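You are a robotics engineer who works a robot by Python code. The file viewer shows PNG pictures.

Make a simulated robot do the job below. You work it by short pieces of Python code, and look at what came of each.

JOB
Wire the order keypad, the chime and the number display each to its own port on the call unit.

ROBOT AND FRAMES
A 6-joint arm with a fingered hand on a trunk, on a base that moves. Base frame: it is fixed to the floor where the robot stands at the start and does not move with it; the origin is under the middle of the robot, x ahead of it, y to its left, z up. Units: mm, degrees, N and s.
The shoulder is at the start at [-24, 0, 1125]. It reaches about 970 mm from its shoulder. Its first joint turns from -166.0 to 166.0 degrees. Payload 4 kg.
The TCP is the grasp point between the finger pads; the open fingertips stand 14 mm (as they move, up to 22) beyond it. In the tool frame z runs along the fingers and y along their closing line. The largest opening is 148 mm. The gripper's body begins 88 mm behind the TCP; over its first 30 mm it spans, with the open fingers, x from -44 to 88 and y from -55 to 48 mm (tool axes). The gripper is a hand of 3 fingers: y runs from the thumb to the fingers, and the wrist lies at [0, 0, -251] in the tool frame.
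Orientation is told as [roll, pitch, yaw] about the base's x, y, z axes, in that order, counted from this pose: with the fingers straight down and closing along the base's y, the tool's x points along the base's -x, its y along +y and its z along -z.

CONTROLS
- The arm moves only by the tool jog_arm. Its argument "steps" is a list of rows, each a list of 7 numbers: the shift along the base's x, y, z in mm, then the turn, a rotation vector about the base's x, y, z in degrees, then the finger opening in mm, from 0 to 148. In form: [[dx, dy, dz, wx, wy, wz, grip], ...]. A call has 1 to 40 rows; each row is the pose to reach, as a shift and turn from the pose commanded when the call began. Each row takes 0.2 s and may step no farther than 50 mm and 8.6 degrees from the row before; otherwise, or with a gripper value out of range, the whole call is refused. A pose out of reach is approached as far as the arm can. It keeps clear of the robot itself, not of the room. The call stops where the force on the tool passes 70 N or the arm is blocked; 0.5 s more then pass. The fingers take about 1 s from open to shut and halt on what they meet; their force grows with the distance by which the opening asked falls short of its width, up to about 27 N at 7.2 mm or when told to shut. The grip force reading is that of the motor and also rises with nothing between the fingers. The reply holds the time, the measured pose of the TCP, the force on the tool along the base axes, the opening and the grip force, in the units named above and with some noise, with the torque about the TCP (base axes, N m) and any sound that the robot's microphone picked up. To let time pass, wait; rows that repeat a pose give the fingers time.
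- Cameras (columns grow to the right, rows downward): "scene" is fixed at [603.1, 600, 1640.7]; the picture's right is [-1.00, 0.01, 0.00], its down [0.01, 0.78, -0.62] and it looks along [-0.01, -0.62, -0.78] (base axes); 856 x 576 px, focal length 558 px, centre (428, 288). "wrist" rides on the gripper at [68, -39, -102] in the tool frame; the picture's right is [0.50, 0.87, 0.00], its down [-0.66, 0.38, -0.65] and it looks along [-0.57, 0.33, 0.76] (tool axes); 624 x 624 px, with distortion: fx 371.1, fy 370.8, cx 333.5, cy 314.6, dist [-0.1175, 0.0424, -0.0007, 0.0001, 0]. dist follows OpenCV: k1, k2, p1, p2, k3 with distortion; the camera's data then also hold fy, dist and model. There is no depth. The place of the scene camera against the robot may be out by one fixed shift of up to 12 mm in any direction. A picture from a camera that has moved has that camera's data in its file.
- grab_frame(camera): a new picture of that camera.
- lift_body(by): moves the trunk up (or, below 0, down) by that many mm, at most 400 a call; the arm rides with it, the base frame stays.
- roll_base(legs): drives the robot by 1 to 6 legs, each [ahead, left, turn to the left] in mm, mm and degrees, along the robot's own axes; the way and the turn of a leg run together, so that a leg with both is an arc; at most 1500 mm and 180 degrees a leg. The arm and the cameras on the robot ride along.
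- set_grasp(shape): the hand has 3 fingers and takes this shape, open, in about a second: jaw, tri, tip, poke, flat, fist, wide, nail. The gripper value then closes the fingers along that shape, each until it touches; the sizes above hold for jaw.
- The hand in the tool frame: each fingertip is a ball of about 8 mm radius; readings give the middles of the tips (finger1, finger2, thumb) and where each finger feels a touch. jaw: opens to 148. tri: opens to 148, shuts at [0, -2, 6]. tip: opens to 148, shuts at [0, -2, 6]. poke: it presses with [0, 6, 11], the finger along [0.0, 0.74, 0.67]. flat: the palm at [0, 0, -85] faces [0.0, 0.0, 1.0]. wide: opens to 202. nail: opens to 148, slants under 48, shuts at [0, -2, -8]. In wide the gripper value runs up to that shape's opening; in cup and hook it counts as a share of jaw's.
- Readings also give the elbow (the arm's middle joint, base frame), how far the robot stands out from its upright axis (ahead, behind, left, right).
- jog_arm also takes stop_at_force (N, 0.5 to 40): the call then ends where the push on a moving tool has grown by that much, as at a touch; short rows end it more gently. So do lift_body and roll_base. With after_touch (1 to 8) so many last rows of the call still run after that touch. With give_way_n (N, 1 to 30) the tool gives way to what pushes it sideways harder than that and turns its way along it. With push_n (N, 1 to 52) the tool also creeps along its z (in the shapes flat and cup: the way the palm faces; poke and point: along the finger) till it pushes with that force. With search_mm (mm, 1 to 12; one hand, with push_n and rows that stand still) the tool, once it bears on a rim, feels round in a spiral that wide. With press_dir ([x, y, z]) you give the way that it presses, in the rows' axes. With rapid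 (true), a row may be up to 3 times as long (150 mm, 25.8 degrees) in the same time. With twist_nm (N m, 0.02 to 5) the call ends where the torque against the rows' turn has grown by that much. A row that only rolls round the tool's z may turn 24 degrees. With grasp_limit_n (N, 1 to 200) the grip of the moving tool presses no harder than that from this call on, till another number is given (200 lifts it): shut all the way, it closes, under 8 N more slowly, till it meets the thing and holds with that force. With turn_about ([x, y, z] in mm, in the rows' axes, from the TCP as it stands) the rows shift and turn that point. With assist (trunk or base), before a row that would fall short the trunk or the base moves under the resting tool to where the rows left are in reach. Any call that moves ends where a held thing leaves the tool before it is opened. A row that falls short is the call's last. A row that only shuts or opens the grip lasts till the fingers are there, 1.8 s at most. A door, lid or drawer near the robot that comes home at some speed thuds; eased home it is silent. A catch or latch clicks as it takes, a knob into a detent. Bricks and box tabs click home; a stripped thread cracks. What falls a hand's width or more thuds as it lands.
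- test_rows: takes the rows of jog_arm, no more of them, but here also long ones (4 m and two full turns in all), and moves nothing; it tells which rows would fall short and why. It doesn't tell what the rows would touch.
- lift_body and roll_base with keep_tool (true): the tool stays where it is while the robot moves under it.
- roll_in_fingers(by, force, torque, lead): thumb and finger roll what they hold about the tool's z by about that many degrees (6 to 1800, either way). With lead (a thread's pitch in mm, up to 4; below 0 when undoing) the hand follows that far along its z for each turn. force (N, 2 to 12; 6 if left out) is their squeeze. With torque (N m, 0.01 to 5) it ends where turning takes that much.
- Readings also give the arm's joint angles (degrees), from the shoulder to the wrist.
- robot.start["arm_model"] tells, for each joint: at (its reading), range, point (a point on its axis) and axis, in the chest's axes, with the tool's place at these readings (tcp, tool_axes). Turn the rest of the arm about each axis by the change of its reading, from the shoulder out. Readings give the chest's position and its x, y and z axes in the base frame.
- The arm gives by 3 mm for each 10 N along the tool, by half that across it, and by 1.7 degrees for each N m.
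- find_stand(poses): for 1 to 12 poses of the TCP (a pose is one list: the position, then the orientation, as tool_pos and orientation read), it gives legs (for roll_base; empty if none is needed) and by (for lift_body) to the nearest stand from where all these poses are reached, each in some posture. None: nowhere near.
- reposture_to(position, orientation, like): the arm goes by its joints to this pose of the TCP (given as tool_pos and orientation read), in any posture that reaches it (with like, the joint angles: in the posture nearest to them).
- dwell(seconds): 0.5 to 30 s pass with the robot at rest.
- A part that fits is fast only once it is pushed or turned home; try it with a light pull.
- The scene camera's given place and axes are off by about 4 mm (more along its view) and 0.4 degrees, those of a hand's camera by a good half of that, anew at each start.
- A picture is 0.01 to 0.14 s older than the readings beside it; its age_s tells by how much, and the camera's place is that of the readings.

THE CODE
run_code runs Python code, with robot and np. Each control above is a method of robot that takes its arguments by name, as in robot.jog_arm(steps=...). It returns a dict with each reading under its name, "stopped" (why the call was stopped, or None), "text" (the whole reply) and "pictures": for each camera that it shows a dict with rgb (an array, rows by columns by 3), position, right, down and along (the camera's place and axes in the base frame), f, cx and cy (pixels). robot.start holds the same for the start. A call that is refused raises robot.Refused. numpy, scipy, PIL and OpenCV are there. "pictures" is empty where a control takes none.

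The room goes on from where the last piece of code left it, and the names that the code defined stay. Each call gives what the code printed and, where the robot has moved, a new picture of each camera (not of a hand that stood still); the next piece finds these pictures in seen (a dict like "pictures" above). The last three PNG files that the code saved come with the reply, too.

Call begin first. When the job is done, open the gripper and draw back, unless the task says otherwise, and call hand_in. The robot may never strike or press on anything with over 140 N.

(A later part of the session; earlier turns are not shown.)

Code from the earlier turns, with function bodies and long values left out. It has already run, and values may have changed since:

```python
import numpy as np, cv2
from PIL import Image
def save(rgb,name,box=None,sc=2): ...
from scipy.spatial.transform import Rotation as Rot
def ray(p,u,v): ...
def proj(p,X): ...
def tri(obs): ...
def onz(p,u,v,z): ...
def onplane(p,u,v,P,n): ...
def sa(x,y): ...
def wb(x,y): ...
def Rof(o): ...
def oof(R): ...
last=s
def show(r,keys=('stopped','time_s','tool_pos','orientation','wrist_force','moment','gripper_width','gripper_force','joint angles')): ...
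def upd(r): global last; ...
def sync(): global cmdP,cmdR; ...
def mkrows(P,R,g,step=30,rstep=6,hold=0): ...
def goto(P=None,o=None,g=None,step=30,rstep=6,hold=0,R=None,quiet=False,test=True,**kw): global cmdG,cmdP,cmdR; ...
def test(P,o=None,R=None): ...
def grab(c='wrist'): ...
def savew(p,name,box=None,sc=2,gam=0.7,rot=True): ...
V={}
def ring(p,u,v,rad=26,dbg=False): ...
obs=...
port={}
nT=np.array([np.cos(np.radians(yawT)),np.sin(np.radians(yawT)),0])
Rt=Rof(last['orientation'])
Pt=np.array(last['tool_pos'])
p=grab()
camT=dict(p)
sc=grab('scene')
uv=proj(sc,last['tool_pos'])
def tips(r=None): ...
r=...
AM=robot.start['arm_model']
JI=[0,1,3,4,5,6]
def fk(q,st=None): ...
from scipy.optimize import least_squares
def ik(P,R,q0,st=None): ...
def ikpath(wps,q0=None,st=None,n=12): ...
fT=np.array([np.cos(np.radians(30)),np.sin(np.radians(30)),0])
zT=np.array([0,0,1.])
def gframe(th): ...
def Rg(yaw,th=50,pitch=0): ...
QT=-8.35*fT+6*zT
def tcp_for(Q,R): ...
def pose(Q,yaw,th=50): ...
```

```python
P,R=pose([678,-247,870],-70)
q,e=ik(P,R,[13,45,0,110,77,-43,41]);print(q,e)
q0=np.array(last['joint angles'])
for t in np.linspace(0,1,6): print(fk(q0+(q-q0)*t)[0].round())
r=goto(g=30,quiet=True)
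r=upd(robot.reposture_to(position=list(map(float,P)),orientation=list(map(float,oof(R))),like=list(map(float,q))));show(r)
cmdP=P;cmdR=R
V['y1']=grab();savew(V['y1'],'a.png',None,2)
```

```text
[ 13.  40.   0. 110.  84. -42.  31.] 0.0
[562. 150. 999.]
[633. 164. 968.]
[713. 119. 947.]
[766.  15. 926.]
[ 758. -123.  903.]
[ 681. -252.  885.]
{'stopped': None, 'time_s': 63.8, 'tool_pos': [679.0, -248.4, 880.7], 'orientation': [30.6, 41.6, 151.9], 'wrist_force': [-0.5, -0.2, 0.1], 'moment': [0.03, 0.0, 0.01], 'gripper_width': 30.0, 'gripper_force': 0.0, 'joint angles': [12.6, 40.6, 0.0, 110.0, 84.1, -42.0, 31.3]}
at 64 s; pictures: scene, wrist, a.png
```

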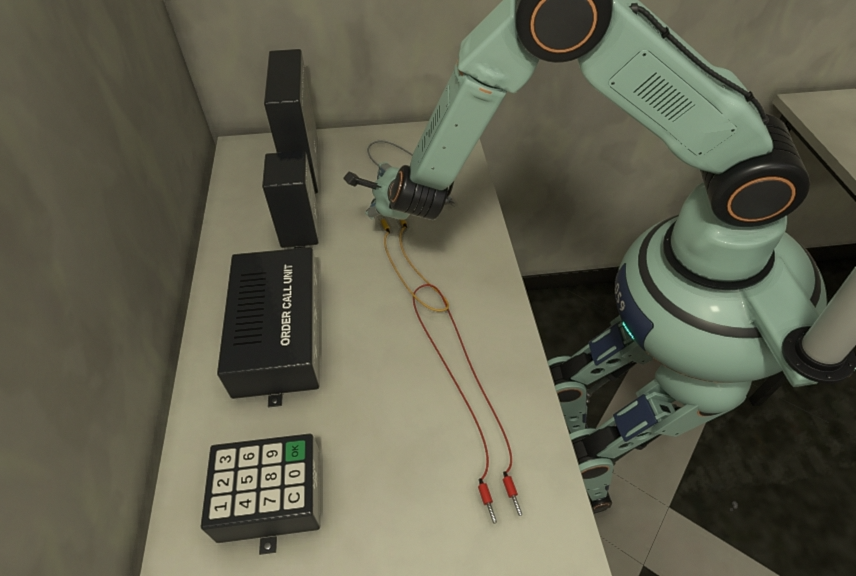

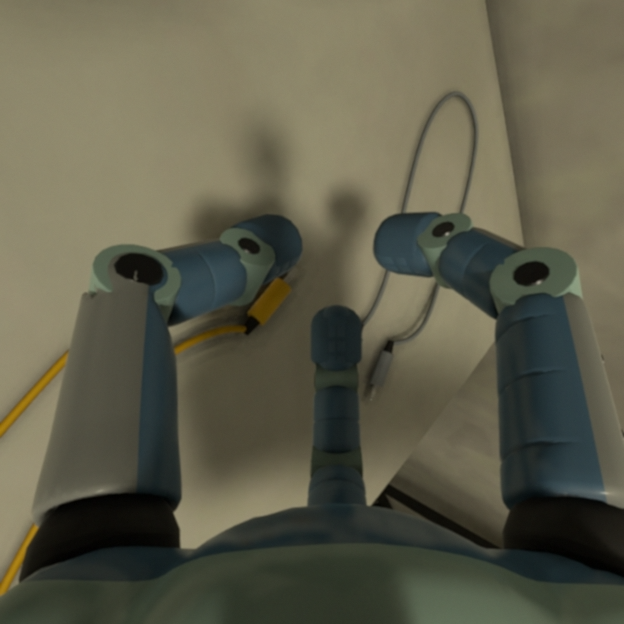

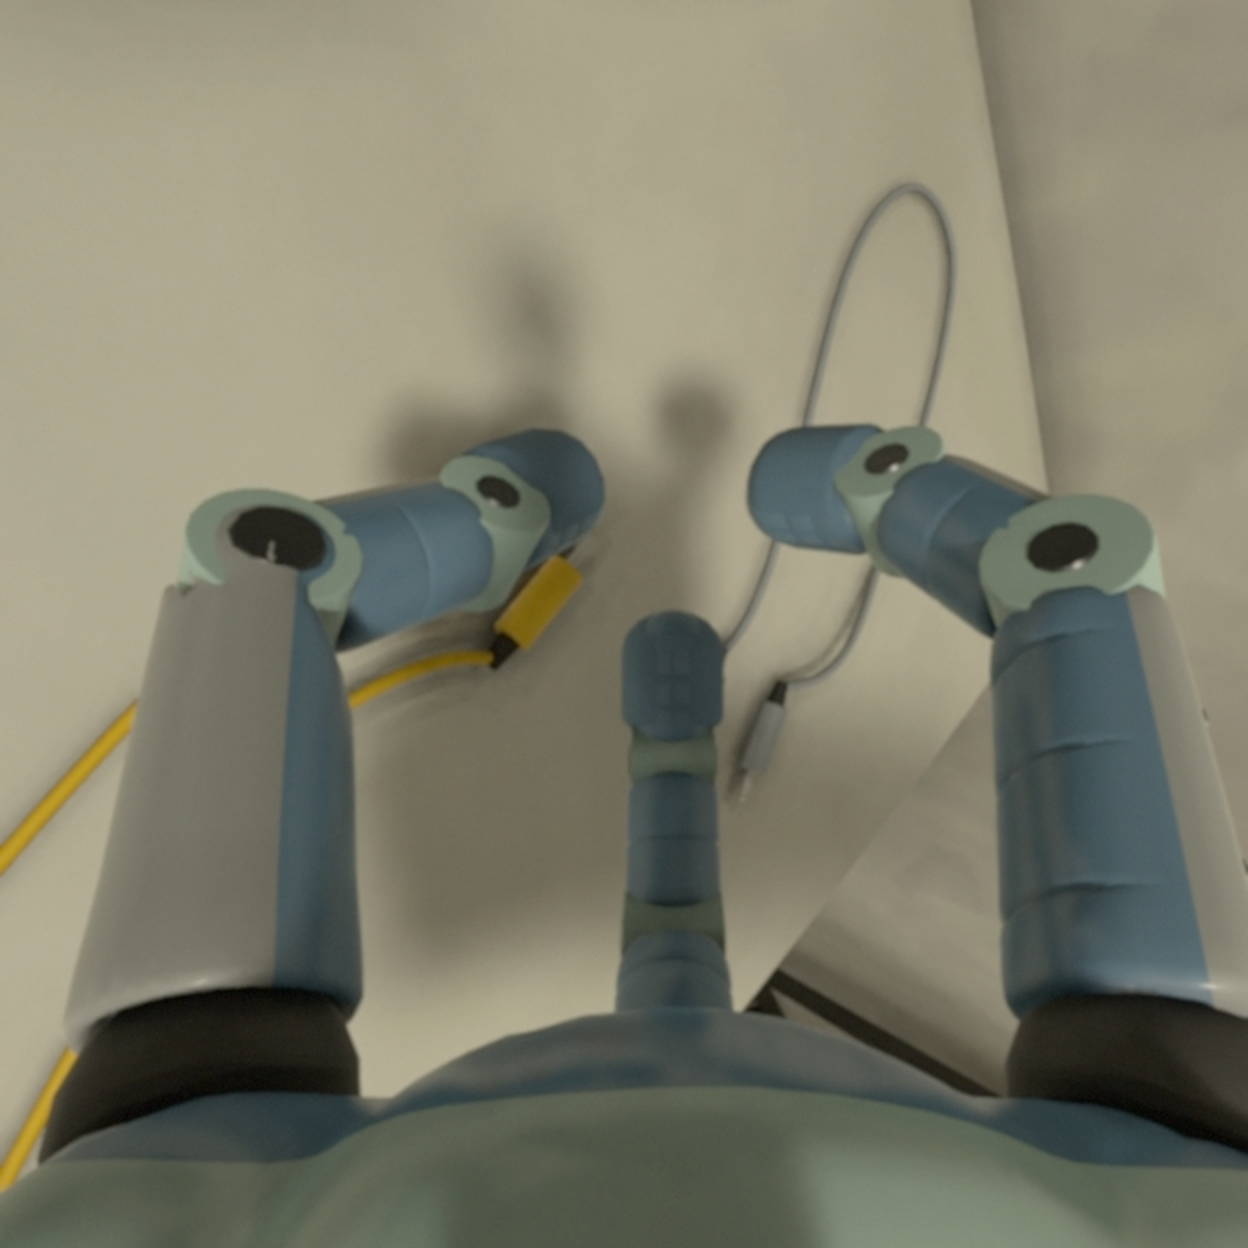

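```python
def dirv(yaw,pitch=0):
    y,p=np.radians([yaw,pitch]);return np.array([np.cos(y)*np.cos(p),np.sin(y)*np.cos(p),np.sin(p)])
SM=dict(L=28,r=6.5,pin=14,pr=1.75,boot=9)
def circ(C,a,r,n=40):
    e1=np.cross(a,[0.1,0.2,1.]);e1/=np.linalg.norm(e1);e2=np.cross(a,e1)
    t=np.linspace(0,2*np.pi,n);return C+r*(np.outer(np.cos(t),e1)+np.outer(np.sin(t),e2))
def overlay(p,name,plugs=(),pts=(),ctr=None,half=80,sc=6,gam=0.6):
    im=(255*(p['rgb']/255.)**gam).astype(np.uint8)
    ctr=np.array(ctr if ctr is not None else (335,260)).round().astype(int)
    x0,y0=max(0,ctr[0]-half),max(0,ctr[1]-half)
    im=cv2.resize(im[y0:y0+2*half,x0:x0+2*half],None,fx=sc,fy=sc,interpolation=cv2.INTER_CUBIC)
    T=lambda X:((np.atleast_2d(proj(p,X))-[x0,y0]+0.5)*sc-0.5)
    for F,a,m in plugs:
        for C1,C2,r in [(F,F-a*m['L'],m['r']),(F,F+a*(m['pin']),m['pr'])]:
            h=cv2.convexHull(T(np.vstack([circ(C1,a,r),circ(C2,a,r)])).round().astype(np.int32))
            cv2.polylines(im,[h],True,(0,255,255),1)
    for X in pts:
        u=T(X)[0].round().astype(int);cv2.drawMarker(im,(int(u[0]),int(u[1])),(255,0,255),cv2.MARKER_CROSS,12,1)
    Image.fromarray(im).save(name)
    return lambda x,y:((x+0.5)/sc-0.5+x0,(y+0.5)/sc-0.5+y0)
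def gq(Q,yaw,th=50,pitch=0,**kw):
    R=Rg(yaw,th,pitch);return goto(tcp_for(Q,R),R=R,**kw)
def curQ(r=None):
    r=r or last;return np.array(r['tool_pos'])+Rof(r['orientation'])@QT
camd=np.array([68,-39,-102.])-QT;camd/=np.linalg.norm(camd)
F=onz(V['g1'],771/2,639/2,787.5);a=dirv(-70.3)
Q=F-21*a
r=gq(Q+Rg(-70.3)@camd*35,-70.3,g=56,hold=3)
V['y2']=grab()
T=overlay(V['y2'],'a.png',[(F,a,SM)],ctr=proj(V['y2'],F));print(F)
```

```text
{'stopped': None, 'time_s': 64.9, 'tool_pos': [691.8, -230.5, 826.6], 'orientation': [31.0, 41.6, 151.9], 'wrist_force': [-0.1, 0.1, 0.4], 'moment': [-0.02, 0.01, -0.02], 'gripper_width': 55.7, 'gripper_force': 0.0, 'joint angles': [10.2, 48.9, 0.0, 104.6, 83.5, -43.8, 35.1]}
[ 687.2 -268.3  787.5]
at 65 s; pictures: scene, wrist, a.png
```

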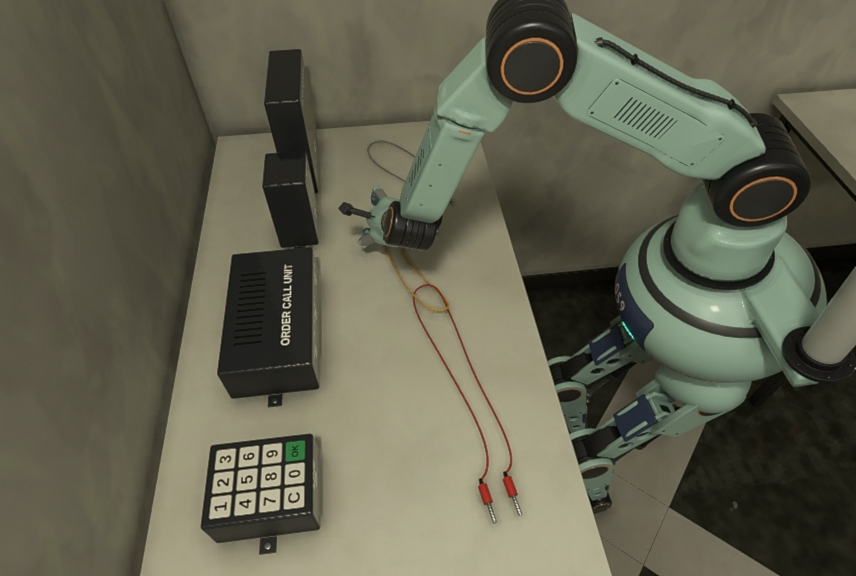

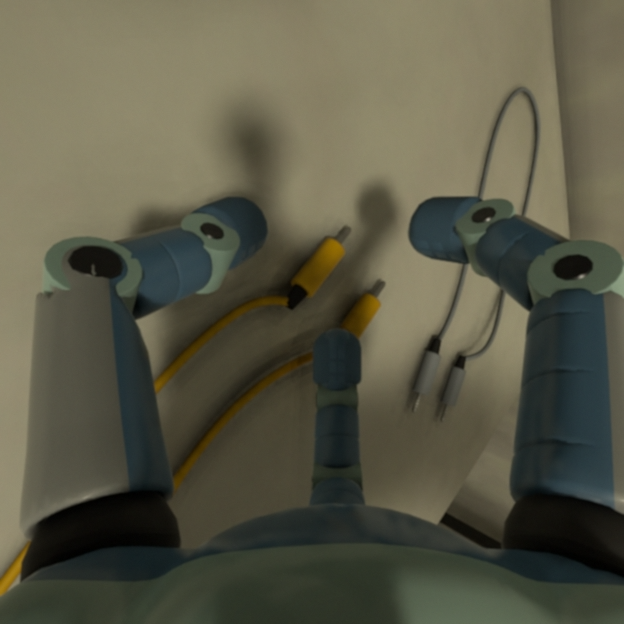

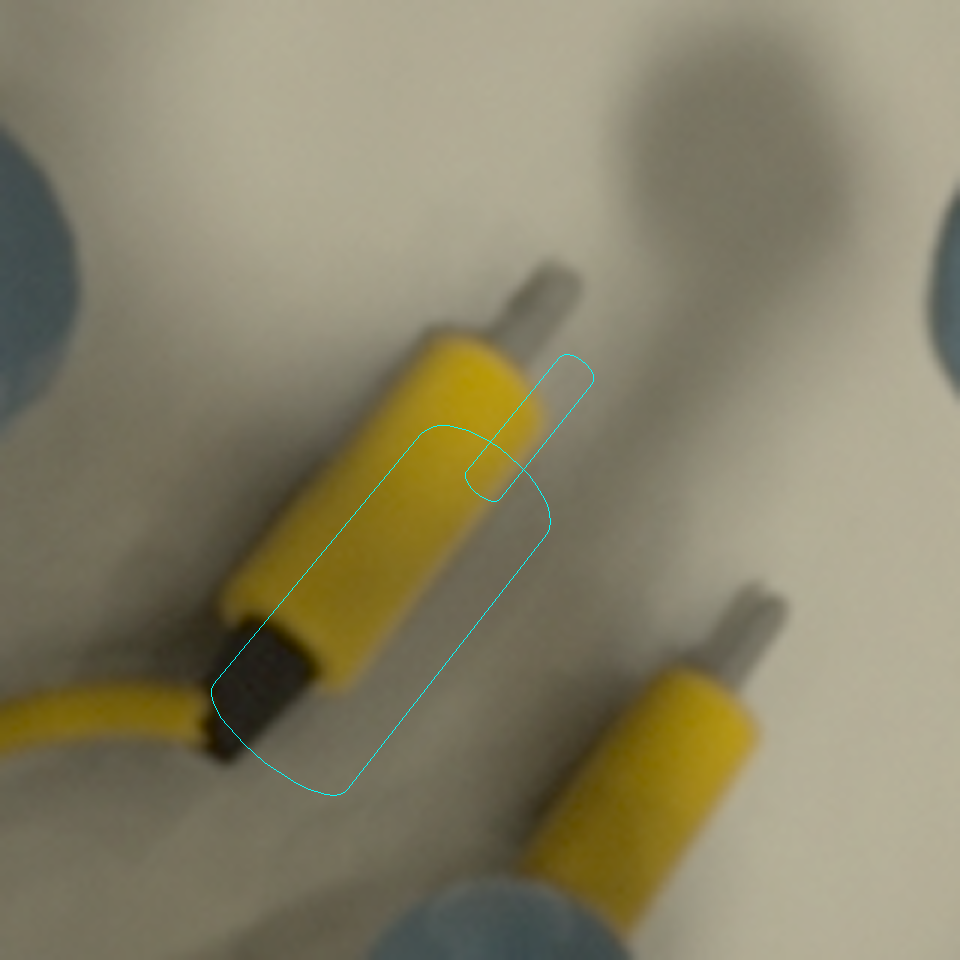

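```python
ST={}
C0=F-14*a
ims=[]
for i,(yaw,th,dist) in enumerate([(-70,50,70),(-35,58,55),(0,50,45),(40,55,70),(40,45,45),(-35,42,45),(-70,55,45)]):
    R=Rg(yaw,th);Qv=C0+R@camd*dist
    r=gq(Qv,yaw,th,g=70,hold=2,quiet=True);print(r['joint angles'],r['stopped'])
    r=upd(robot.grab_frame(camera='wrist'));k='cal%d'%i;V[k]=r['pictures']['wrist']
    ims.append(V[k]['rgb'][130:400,200:470]);sync() if False else None
    last=robot.dwell(seconds=0.5)
Image.fromarray(np.vstack([np.hstack(ims[:4]),np.hstack(ims[4:]+[ims[0]*0])])).save('a.png')
print(r.keys())
```

```text
[8.8, 46.2, 0.0, 103.0, 89.2, -44.1, 28.9] None
[18.3, 46.6, 0.0, 126.0, 21.8, -56.6, 62.6] None
[38.7, 45.0, 0.0, 122.0, -39.2, -47.0, 70.6] None
[52.5, 51.9, 0.0, 102.0, -98.4, -61.8, 84.8] None
[47.7, 50.2, 0.0, 99.6, -102.4, -51.6, 93.1] None
[22.4, 40.7, 0.0, 118.6, 22.2, -27.9, 56.4] None
[8.3, 50.4, 0.0, 104.0, 81.8, -49.0, 38.3] None
dict_keys(['stopped', 'text', 'taken', 'pictures'])
at 81 s; pictures: scene, wrist, a.png
```

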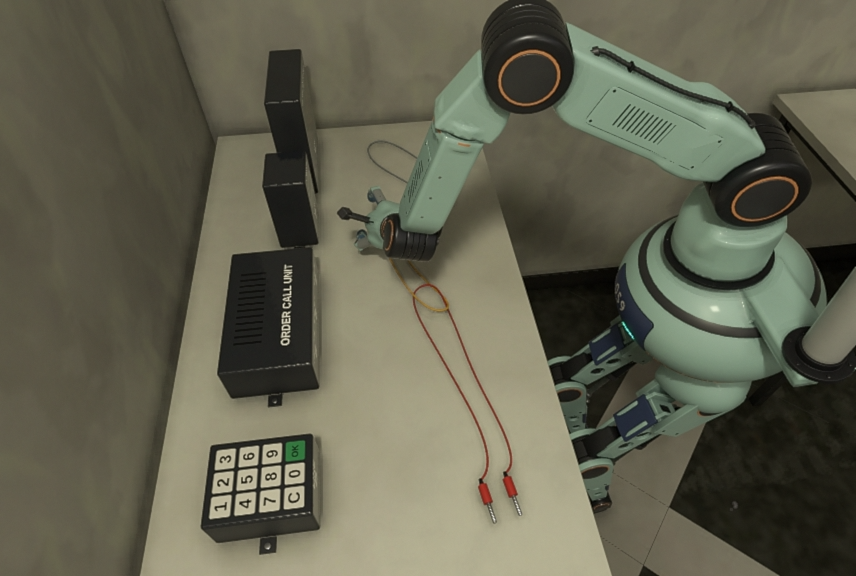

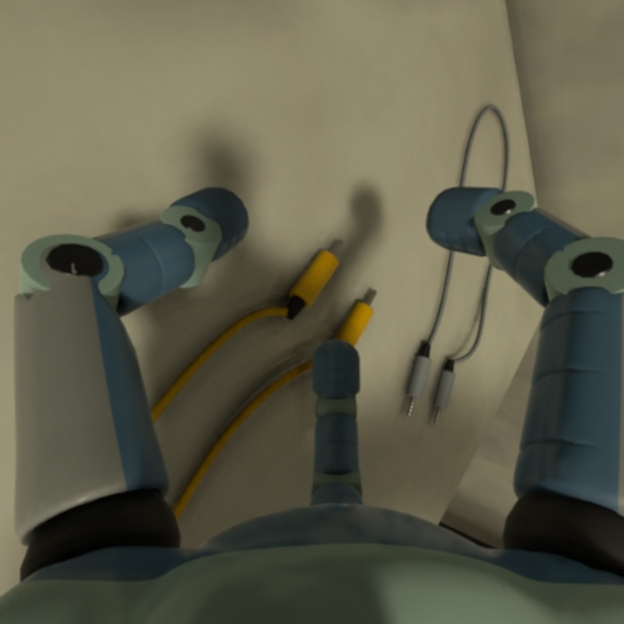

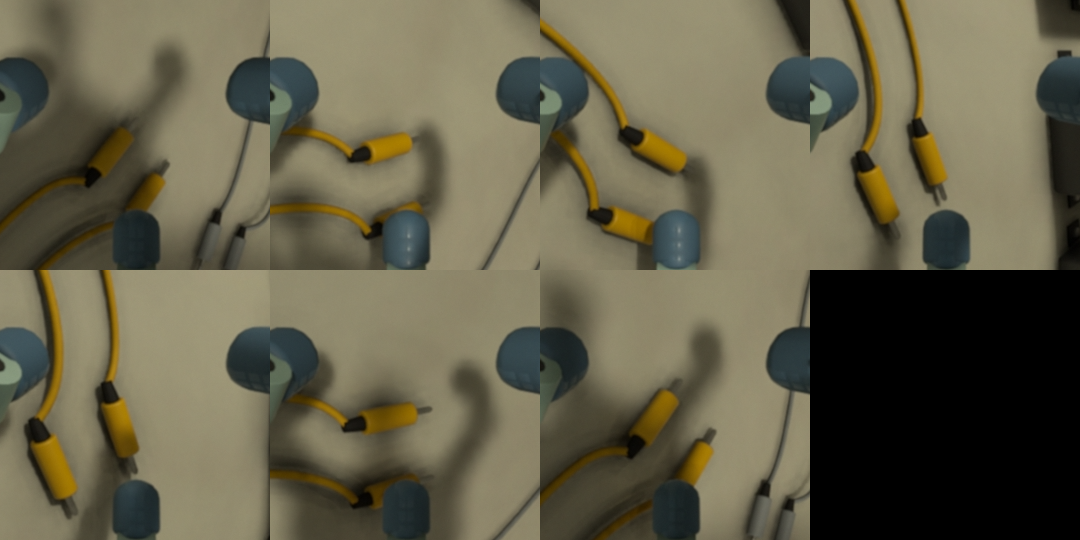

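```python
def blobhull(p,uv,kind='y',rad=45,k=4):
    u0,v0=int(round(uv[0]))-rad,int(round(uv[1]))-rad
    u0=max(u0,0);v0=max(v0,0)
    im=p['rgb'][v0:v0+2*rad,u0:u0+2*rad].astype(np.float32)
    im=cv2.resize(im,None,fx=k,fy=k,interpolation=cv2.INTER_CUBIC)
    if kind=='y': y=(im[...,0]+im[...,1])/2-im[...,2]
    else: y=im[...,0]-im[...,1]
    bg=np.median(y);m=(y>bg+0.3*(np.percentile(y,99)-bg)).astype(np.uint8)
    mo=cv2.morphologyEx(m,cv2.MORPH_OPEN,cv2.getStructuringElement(cv2.MORPH_ELLIPSE,(3*k+1,3*k+1)))
    n,lab,stt,cen=cv2.connectedComponentsWithStats(mo)
    c=(np.array(uv)-[u0,v0]+0.5)*k
    i=1+np.argmin([np.linalg.norm(cen[j]-c)+(1e4 if stt[j,4]<60*k*k else 0) for j in range(1,n)])
    core=np.percentile(y[lab==i],40)
    m2=((y>(bg+core)/2)&(cv2.dilate((lab==i).astype(np.uint8),np.ones((k+1,k+1)))>0)).astype(np.uint8)
    pts=cv2.findNonZero(m2)[:,0,:]
    return (cv2.convexHull(pts)[:,0,:]+0.5)/k-0.5+[u0,v0]
DIRS=np.stack([np.cos(np.linspace(0,2*np.pi,32,endpoint=False)),np.sin(np.linspace(0,2*np.pi,32,endpoint=False))])
HE=np.zeros(6)
def corr(p,he=None):
    he=HE if he is None else he
    M=np.stack([p['right'],p['down'],p['along']],1)
    u,_,vt=np.linalg.svd(M);M=u@vt
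    q=dict(p);q['position']=p['position']+M@he[:3]
    M=M@Rot.from_rotvec(np.radians(he[3:])).as_matrix()
    q['right'],q['down'],q['along']=M.T
    return q
def support(p,F,a,L,r):
    return (proj(p,np.vstack([circ(F,a,r),circ(F-a*L,a,r)]))@DIRS).max(0)
FB=onz(V['g1'],758/2,550/2,787.5)
data=[]
for k in ['c1','g1','y2']+['cal%d'%i for i in range(7)]:
    data.append((k,0,(blobhull(V[k],proj(V[k],C0))@DIRS).max(0)))
for k in ['g1','cal3','cal4']:
    data.append((k,1,(blobhull(V[k],proj(V[k],FB-14*a))@DIRS).max(0)))
robs=[(n,k,np.array(ring(V[k],u,v))) for n,l in obs.items() for k,u,v in (l[:2]) if len(l)>1]
pn=['uC','uK','K','C']
def res(x,parts=False):
    he=x[:6];z,L,rr=x[6:9];out=[]
    for k,j,sv in data:
        px,py,yw=x[9+3*j:12+3*j]
        out.append((support(corr(V[k],he),np.array([px,py,z]),dirv(yw),L,rr)-sv)/3)
    for n,k,uv in robs:
        i=pn.index(n);out.append((proj(corr(V[k],he),x[15+3*i:18+3*i])-uv))
    out.append(he/np.array([2,2,2,.25,.25,.25]))
    return out if parts else np.concatenate(out)
x0=np.r_[np.zeros(6),787.5,28,6.5,F[:2],-70,FB[:2],-70,np.concatenate([port[n] for n in pn])]
o=least_squares(res,x0,loss='soft_l1')
np.set_printoptions(suppress=True,precision=2,linewidth=160)
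print(o.x);print(np.sqrt(np.diag(np.linalg.inv(o.jac.T@o.jac)))[:15])
pr=res(o.x,True)
for d_,e in zip(data,pr):print(d_[:2],(3*np.sqrt((e**2).mean())).round(2))
print(pr[len(data):])
```

```text
[  -0.17    2.63    1.46   -0.1    -0.28   -0.03  788.     26.32    5.13  692.5  -268.27  -68.55  655.97 -282.04  -68.59  811.36  -74.02  825.02  792.05
   84.61  825.62  767.91  303.05  825.72  830.72 -253.79  824.83]
[0.99 0.82 1.01 0.23 0.27 0.13 0.54 0.41 0.16 0.29 0.3  0.79 0.46 0.4  1.33]
('c1', 0) 0.4
('g1', 0) 0.92
('y2', 0) 1.51
('cal0', 0) 0.87
('cal1', 0) 1.92
('cal2', 0) 1.31
('cal3', 0) 0.51
('cal4', 0) 1.51
('cal5', 0) 1.2
('cal6', 0) 1.56
('g1', 1) 0.71
('cal3', 1) 0.74
('cal4', 1) 0.55
[array([ 0., -0.]), array([-0.,  0.]), array([ 0.15, -0.74]), array([-0.15,  0.71]), array([ 0.05, -0.28]), array([-0.08,  0.3 ]), array([ 0.07, -0.46]), array([-0.07,  0.45]), array([-0.08,  1.31,  0.73, -0.39, -1.13, -0.1 ])]
at 81 s; pictures: none, as the robot has not moved
```

```python
HE=o.x[:6].copy();calx=o.x.copy()
for i,n in enumerate(pn):port[n]=o.x[15+3*i:18+3*i].copy()
port['uD']=onplane(corr(V['u1']),302.7,304.69,port['uC'],nT)
port['D']=onplane(corr(V['d1']),250.65,314.58,port['C'],nT);print(port)
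SM=dict(L=27,r=5.5,pin=14,pr=1.75,boot=9)
def tipsW(r=None):
    r=r or last;return np.array(r['tool_pos'])+np.array(r['fingertips'])@Rof(r['orientation']).T
def ballpts(p,C,rad=8):
    d=C-p['position'];return circ(C,d/np.linalg.norm(d),rad,16)
last=robot.dwell(seconds=0.5)
p0=grab();p=corr(p0)
FA=np.array([*calx[9:11],calx[6]]);aA=dirv(calx[11])
T=overlay(p,'a.png',[(FA,aA,SM)],pts=np.vstack([ballpts(p,c) for c in tipsW()]),ctr=(335,270),half=160,sc=3.5)
T=overlay(p0,'b.png',[(FA,aA,SM)],pts=np.vstack([ballpts(p0,c) for c in tipsW()]),ctr=(335,270),half=160,sc=3.5)
```

```text
{'uC': array([811.36, -74.02, 825.02]), 'uK': array([792.05,  84.61, 825.62]), 'K': array([767.91, 303.05, 825.72]), 'C': array([ 830.72, -253.79,  824.83]), 'uD': array([802.4,   5.9, 825.1]), 'D': array([ 854.1, -462.6,  823.7])}
at 81 s; pictures: scene, wrist, a.png, b.png
```

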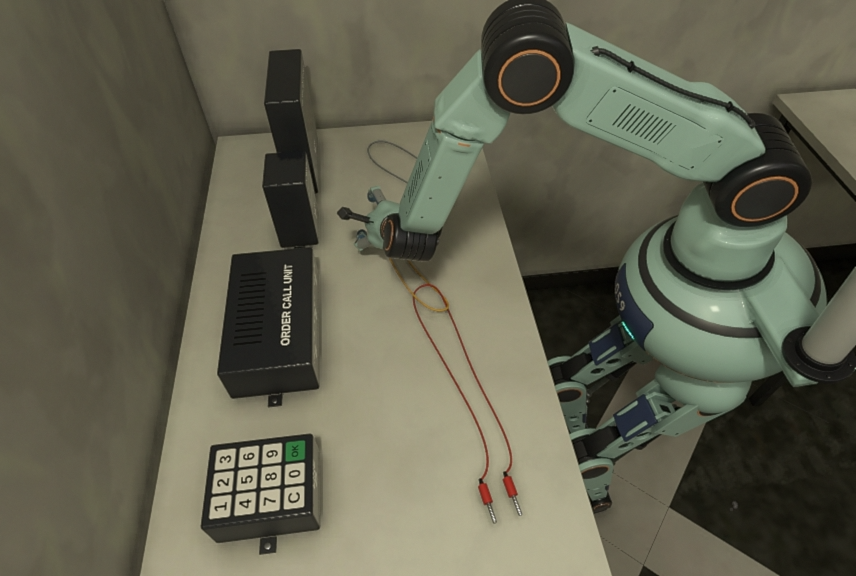

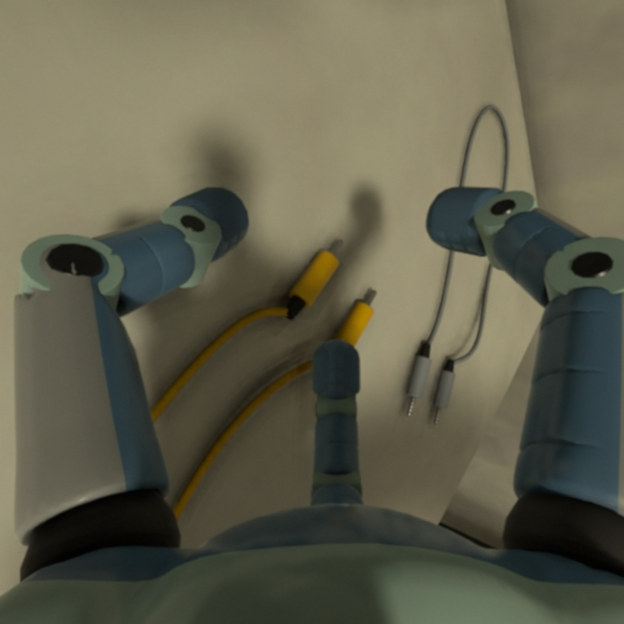

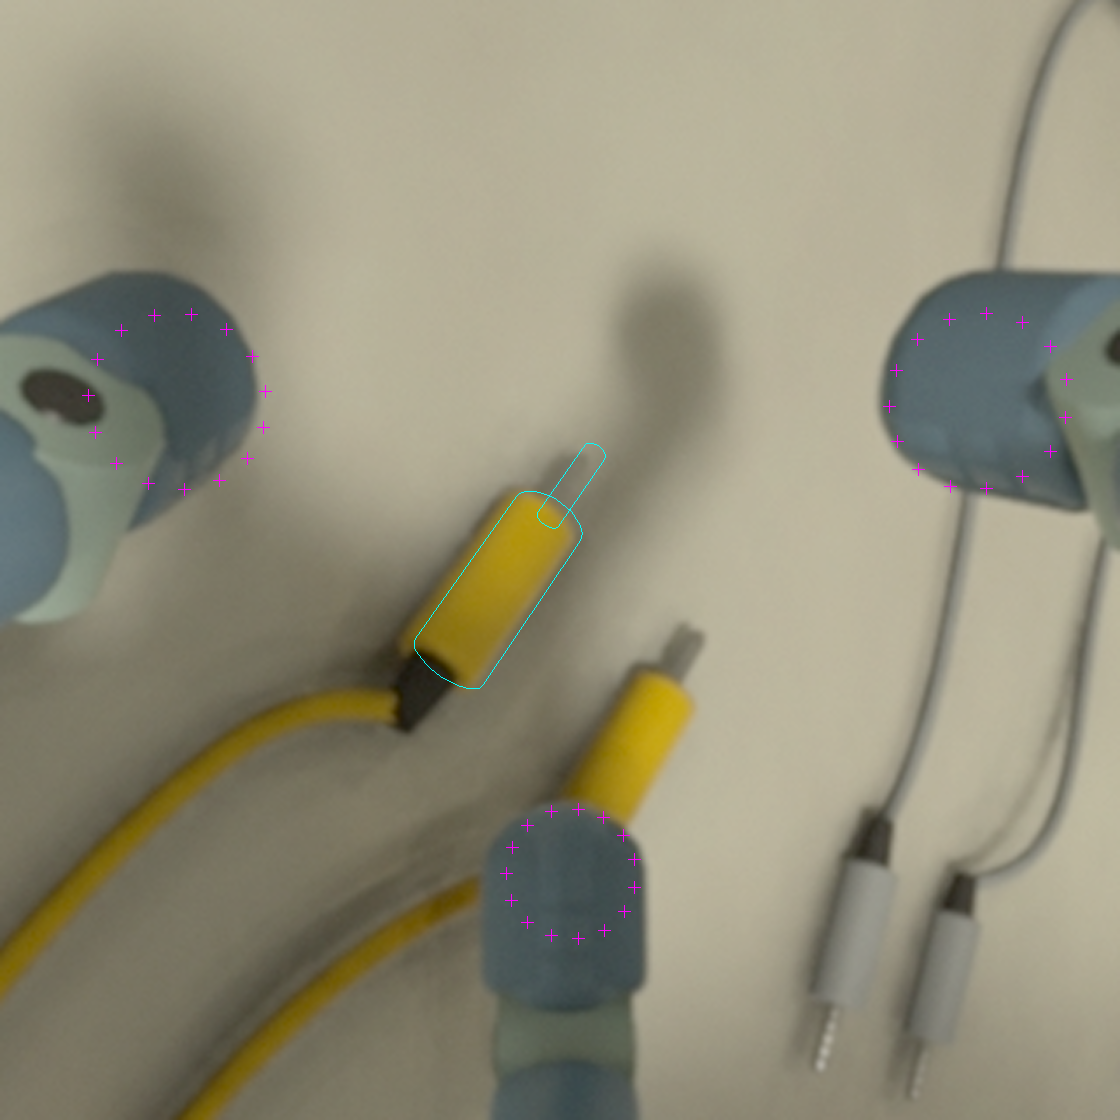

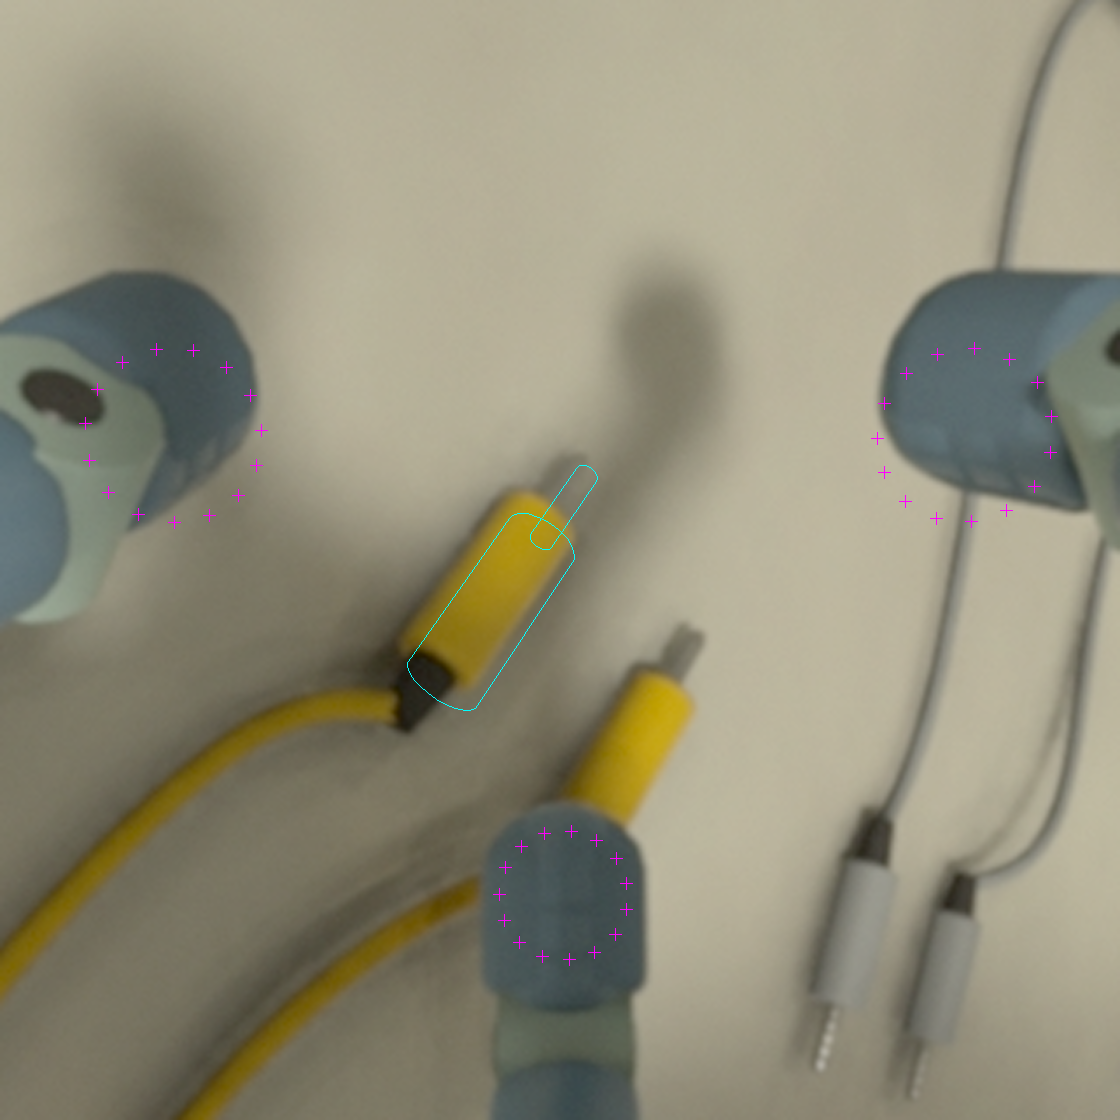

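```python
QT=-7.6*fT+6*zT
def cap():
    return corr(grab())
def toolinfo():
    t=tipsW();print(tips(),'| Q',curQ(),'pinch mid',(t[1]+t[2])/2,'F',last['wrist_force'],last.get('mean force'))
    for l in last['text'].split('\n'):
        if any(w in l for w in('touch','sound','stopp','click','felt','feel')):print('   >',l)
yaw=-68.6
Q=FA-20*aA;Q[2]=812
r=gq(Q,yaw,g=28,hold=3);toolinfo()
p=cap();T=overlay(p,'a.png',[(FA,aA,SM)],ctr=(330,270),half=100,sc=5)
Q[2]=786
r=gq(Q,yaw,step=2,stop_at_force=2.0);toolinfo()
p=cap();T=overlay(p,'b.png',[(FA,aA,SM)],ctr=(330,270),half=100,sc=5)
```

```text
{'stopped': None, 'time_s': 82.5, 'tool_pos': [685.1, -248.8, 823.2], 'orientation': [30.8, 41.8, 153.6], 'wrist_force': [0.0, 0.0, -0.6], 'moment': [0.0, -0.01, 0.0], 'gripper_width': 28.1, 'gripper_force': 0.2, 'joint angles': [12.6, 48.8, 0.0, 106.6, 77.1, -42.6, 38.7]}
w 28.1 F 0.2 r [13.9 15.7 18.5] z [3.2 3.1 3.8] | Q [ 685.03 -248.55  813.52] pinch mid [ 685.12 -245.51  814.16] F [0.0, 0.0, -0.6] [0.11, -0.05, -0.05]
SYNC ['time_s: 85.4', 'tool_pos: [685.1, -249.2, 802.0]', 'orientation: [30.8, 41.8, 153.6]']
{'stopped': "stopped in row 12: the force on the tool changed by as much as was asked; the commanded pose now lies on the row's line, as far along as the tool got", 'time_s': 85.4, 'tool_pos': [685.1, -249.2, 802.0], 'orientation': [30.8, 41.8, 153.6], 'wrist_force': [-0.3, 0.6, -0.1], 'moment': [0.01, 0.04, 0.02], 'gripper_width': 27.8, 'gripper_force': 0.0, 'joint angles': [12.6, 51.8, 0.0, 105.0, 75.7, -42.9, 40.7]}
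w 27.8 F 0.0 r [21.9 21.6 21.8] z [6.2 6.2 6.1] | Q [ 685.03 -248.95  792.32] pinch mid [ 684.32 -247.15  789.77] F [-0.3, 0.6, -0.1] None
   > stopped in row 12: the force on the tool changed by as much as was asked; the commanded pose now lies on the row's line, as far along as the tool got
at 85 s; pictures: scene, wrist, a.png, b.png
```

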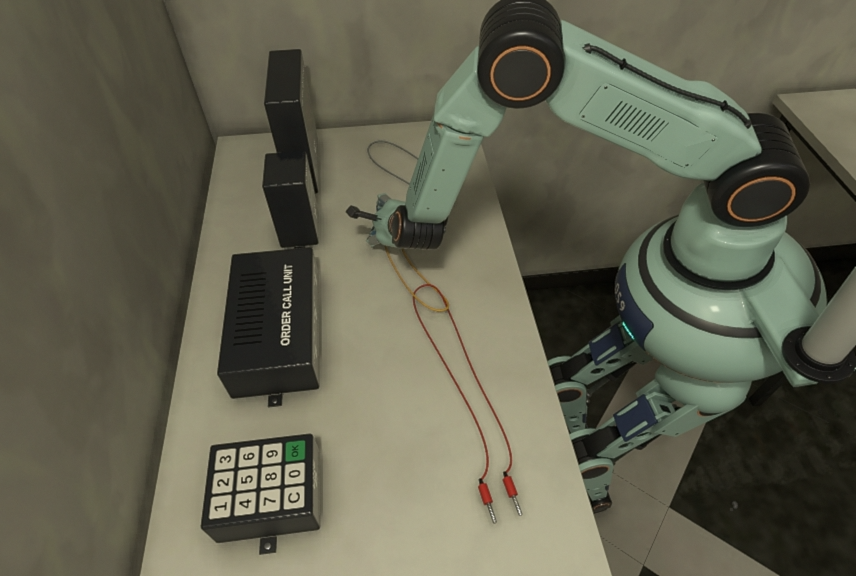

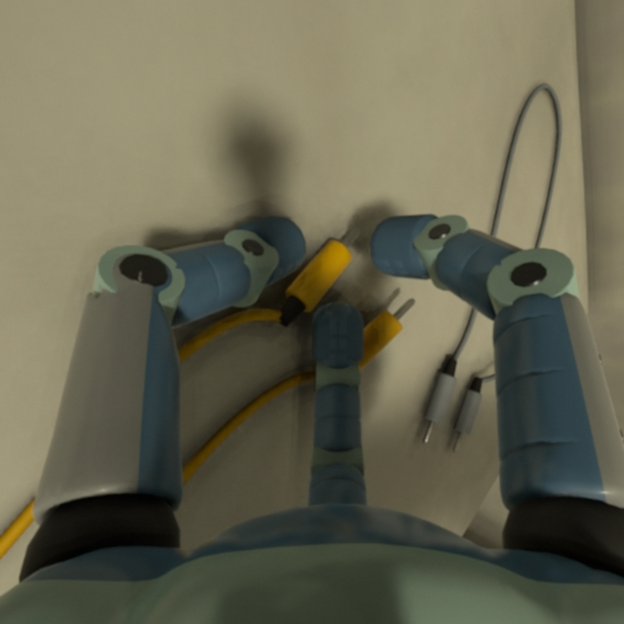

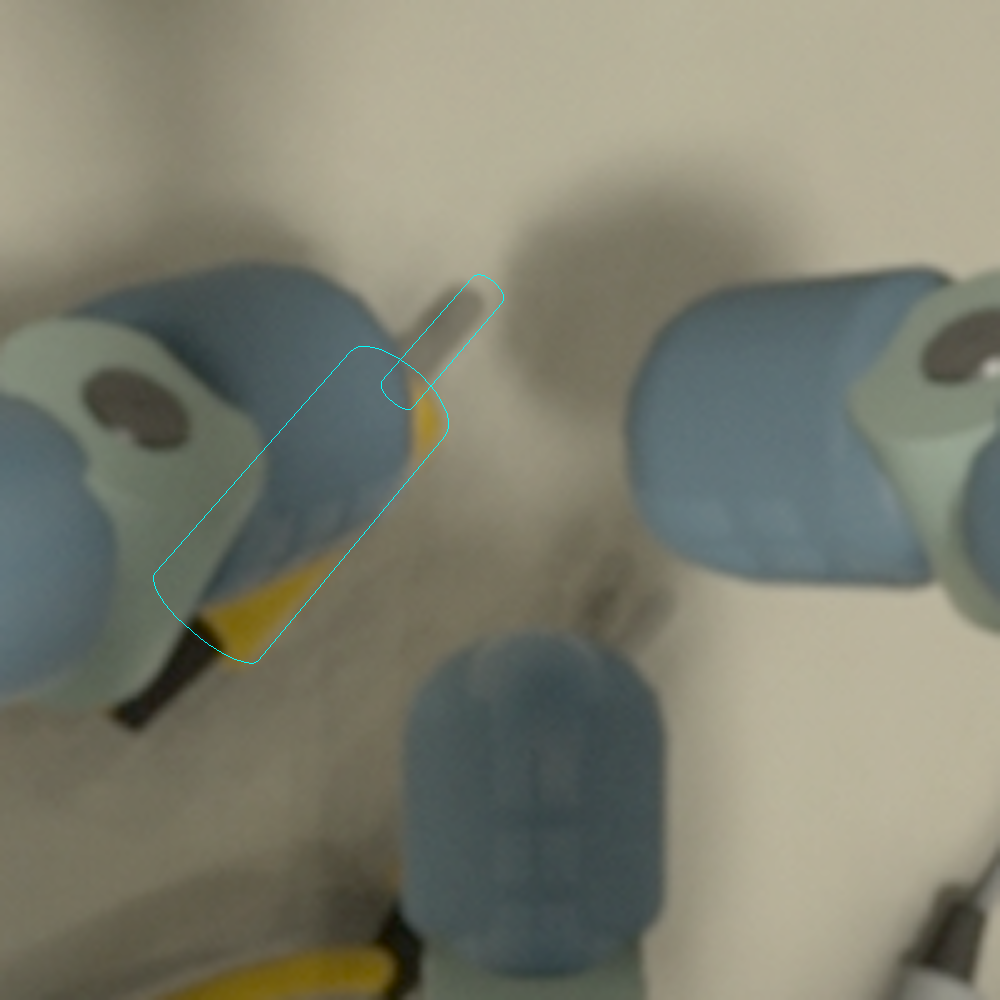

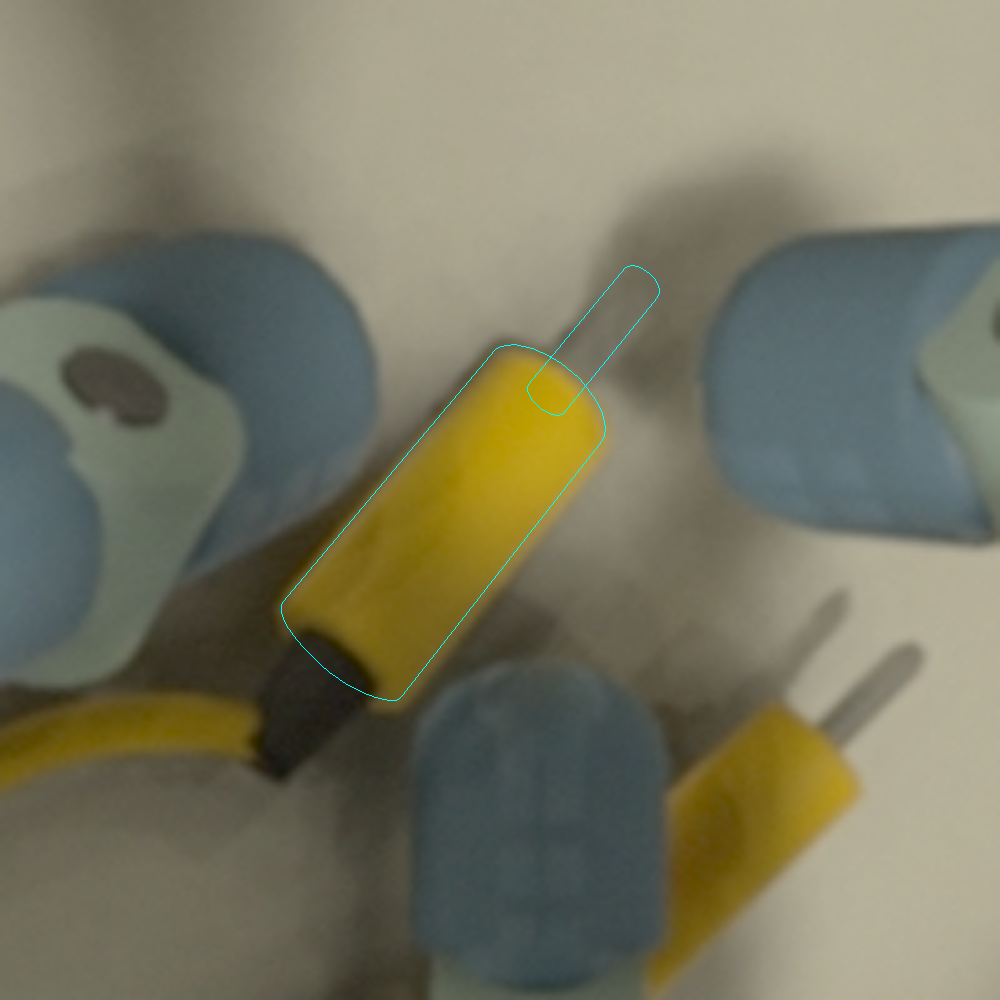

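```python
r=gq(curQ()+[0,0,0.5],yaw,g=24,hold=2,quiet=True);toolinfo()
r=goto(g=20,hold=2,quiet=True);toolinfo()
Q=FA-20*aA;Q[2]=787
r=gq(Q,yaw,step=0.7,stop_at_force=2.0,quiet=True);toolinfo()
r=goto(g=16,hold=2,quiet=True);toolinfo()
r=goto(g=12,hold=2,quiet=True);toolinfo()
r=goto(g=8,hold=2,quiet=True);toolinfo()
print(r['text'])
p=cap();T=overlay(p,'b.png',[(FA,aA,SM)],ctr=(330,270),half=100,sc=5)
```

```text
w 22.5 F 0.1 r [18.  18.5 18.7] z [6.1 6.2 4.8] | Q [ 685.29 -248.69  791.92] pinch mid [ 684.85 -247.26  790.95] F [0.7, -0.2, 0.6] [0.1, -0.12, 0.3]
w 20.8 F 0.0 r [17.9 17.5 17.6] z [4.4 6.  5.5] | Q [ 685.28 -248.7   791.82] pinch mid [ 685.04 -248.05  791.39] F [0.2, -0.8, -0.2] [-0.15, -0.28, -0.01]
w 19.9 F 0.0 r [17.9 17.5 17.6] z [4.4 6.  5.5] | Q [ 684.89 -251.09  790.62] pinch mid [ 684.65 -250.43  790.19] F [-1.2, 0.2, 0.6] None
   > touch: [-, -, [-5.4, -19.4, 14.3]]
   > stopped in row 5: the force on the tool changed by as much as was asked; the commanded pose now lies on the row's line, as far along as the tool got
w 16.6 F 1.5 r [10.   9.1 10.4] z [2.8 2.5 2.9] | Q [ 684.86 -251.21  791.12] pinch mid [ 685.11 -251.08  796.2 ] F [0.4, -0.2, 2.1] [0.01, 0.23, 1.79]
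   > touch: [-, [-4.8, 1.1, 7.6], [-5.1, -6.6, 6.6]]
w 12.1 F 3.1 r [ 9.8 10.6 10.7] z [3.2 4.  5. ] | Q [ 684.85 -250.98  790.72] pinch mid [ 685.16 -252.17  794.47] F [0.5, 0.1, 1.5] [0.33, 0.37, 1.45]
   > touch: [-, [-8.1, 0.9, 8.3], [-4.1, -7.8, 8.5]]
w 9.7 F 6.8 r [ 6.8 10.1  9.7] z [2.7 4.2 3.9] | Q [ 684.95 -250.89  790.82] pinch mid [ 684.82 -251.98  794.98] F [0.3, 0.6, 2.1] [-0.19, 0.78, 1.6]
   > touch: [-, [-6.0, 2.5, 9.0], [-2.8, -5.2, 7.0]]
time_s: 92.4
tool_pos: [685.1, -251.2, 800.5]
orientation: [30.7, 41.2, 152.9]
wrist_force: [0.3, 0.6, 2.1]
mean force: [-0.19, 0.78, 1.6]
moment: [0.0, -0.02, 0.02]
gripper_width: 9.7
gripper_force: 6.8
shape: jaw
fingertips: [[6.1, 3.1, 2.7], [-7.5, 6.8, 4.2], [0.4, -9.7, 3.9]]
touch: [-, [-6.0, 2.5, 9.0], [-2.8, -5.2, 7.0]]
joint angles: [12.7, 51.9, 0.0, 104.8, 76.6, -42.5, 40.0]
elbow: [484.3, -50.4, 1284.6]
joints allow a turn about the tool's z of: [130.0, -210.0]
trunk travel left (down, up): [-275.0, 42.0]
robot x, y, heading: [172.1, -10.6, 6.2]
stands out: [564.0, 278.0, 348.0, 315.0]
chest position: [118.4, -16.9, 1128.6]
chest axes: [[0.9856, 0.1058, -0.1321], [-0.1068, 0.9943, -0.0001], [0.1314, 0.0142, 0.9912]]
at 92 s; pictures: scene, wrist, b.png
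```

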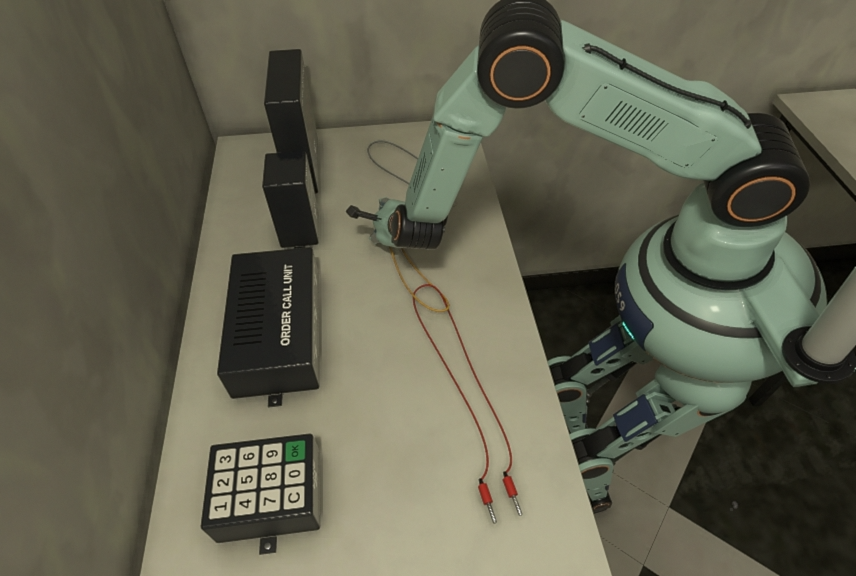

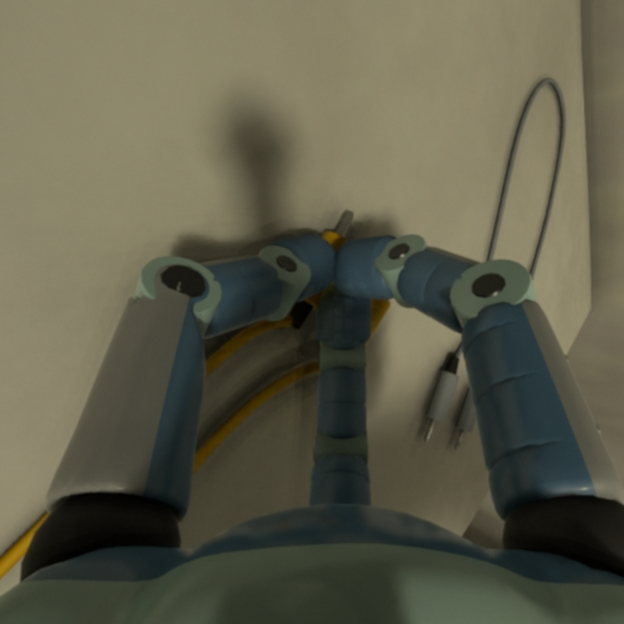

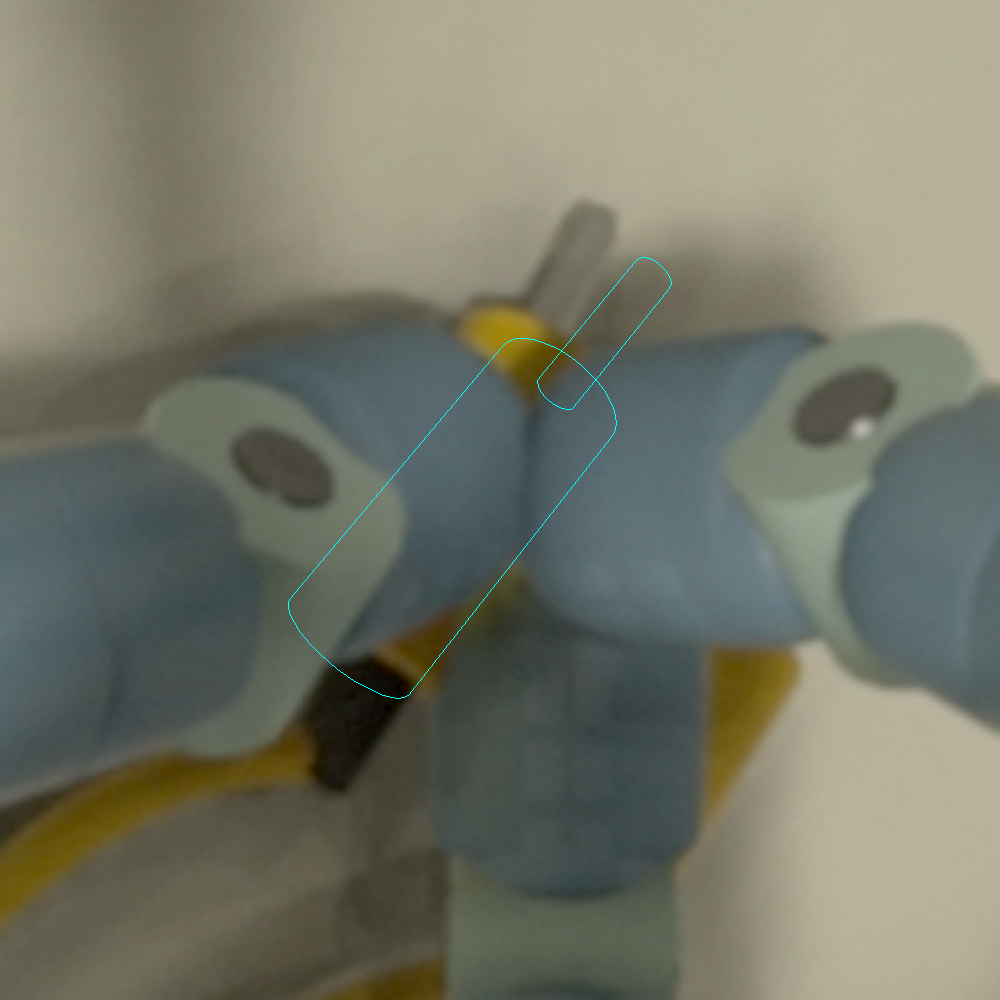

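```python
r=goto(g=28,hold=2,quiet=True)
r=gq(curQ()+[0,0,2],yaw,hold=2,quiet=True);toolinfo()
def fitplug(p,F0,yaw0,m,kind='y',z=None,shrink=0.25):
    z=F0[2] if z is None else z
    sv=(blobhull(p,proj(p,F0-dirv(yaw0)*m['L']/2),kind,rad=70)@DIRS).max(0)
    f=lambda x:support(p,np.array([x[0],x[1],z]),dirv(x[2]),m['L']-2*shrink,m['r']-shrink)-sv
    o=least_squares(f,[F0[0],F0[1],yaw0],loss='soft_l1')
    print('fit',o.x,'rms',np.sqrt((o.fun**2).mean()).round(2))
    return np.array([o.x[0],o.x[1],z]),o.x[2]
p=cap();FA,yaw=fitplug(p,FA,yaw,SM);aA=dirv(yaw)
T=overlay(p,'b.png',[(FA,aA,SM)],ctr=(330,270),half=100,sc=5)
```

```text
w 28.1 F 0.3 r [21.7 22.2 22.7] z [5.7 5.7 5.7] | Q [ 685.17 -250.96  792.92] pinch mid [ 684.14 -248.55  790.25] F [-0.1, 0.0, 1.9] [-0.28, -0.29, 1.86]
   > touch: [-, -, [-4.9, -25.4, 13.8]]
fit [ 696.01 -267.77  -59.21] rms 0.57
at 95 s; pictures: scene, wrist, b.png
```

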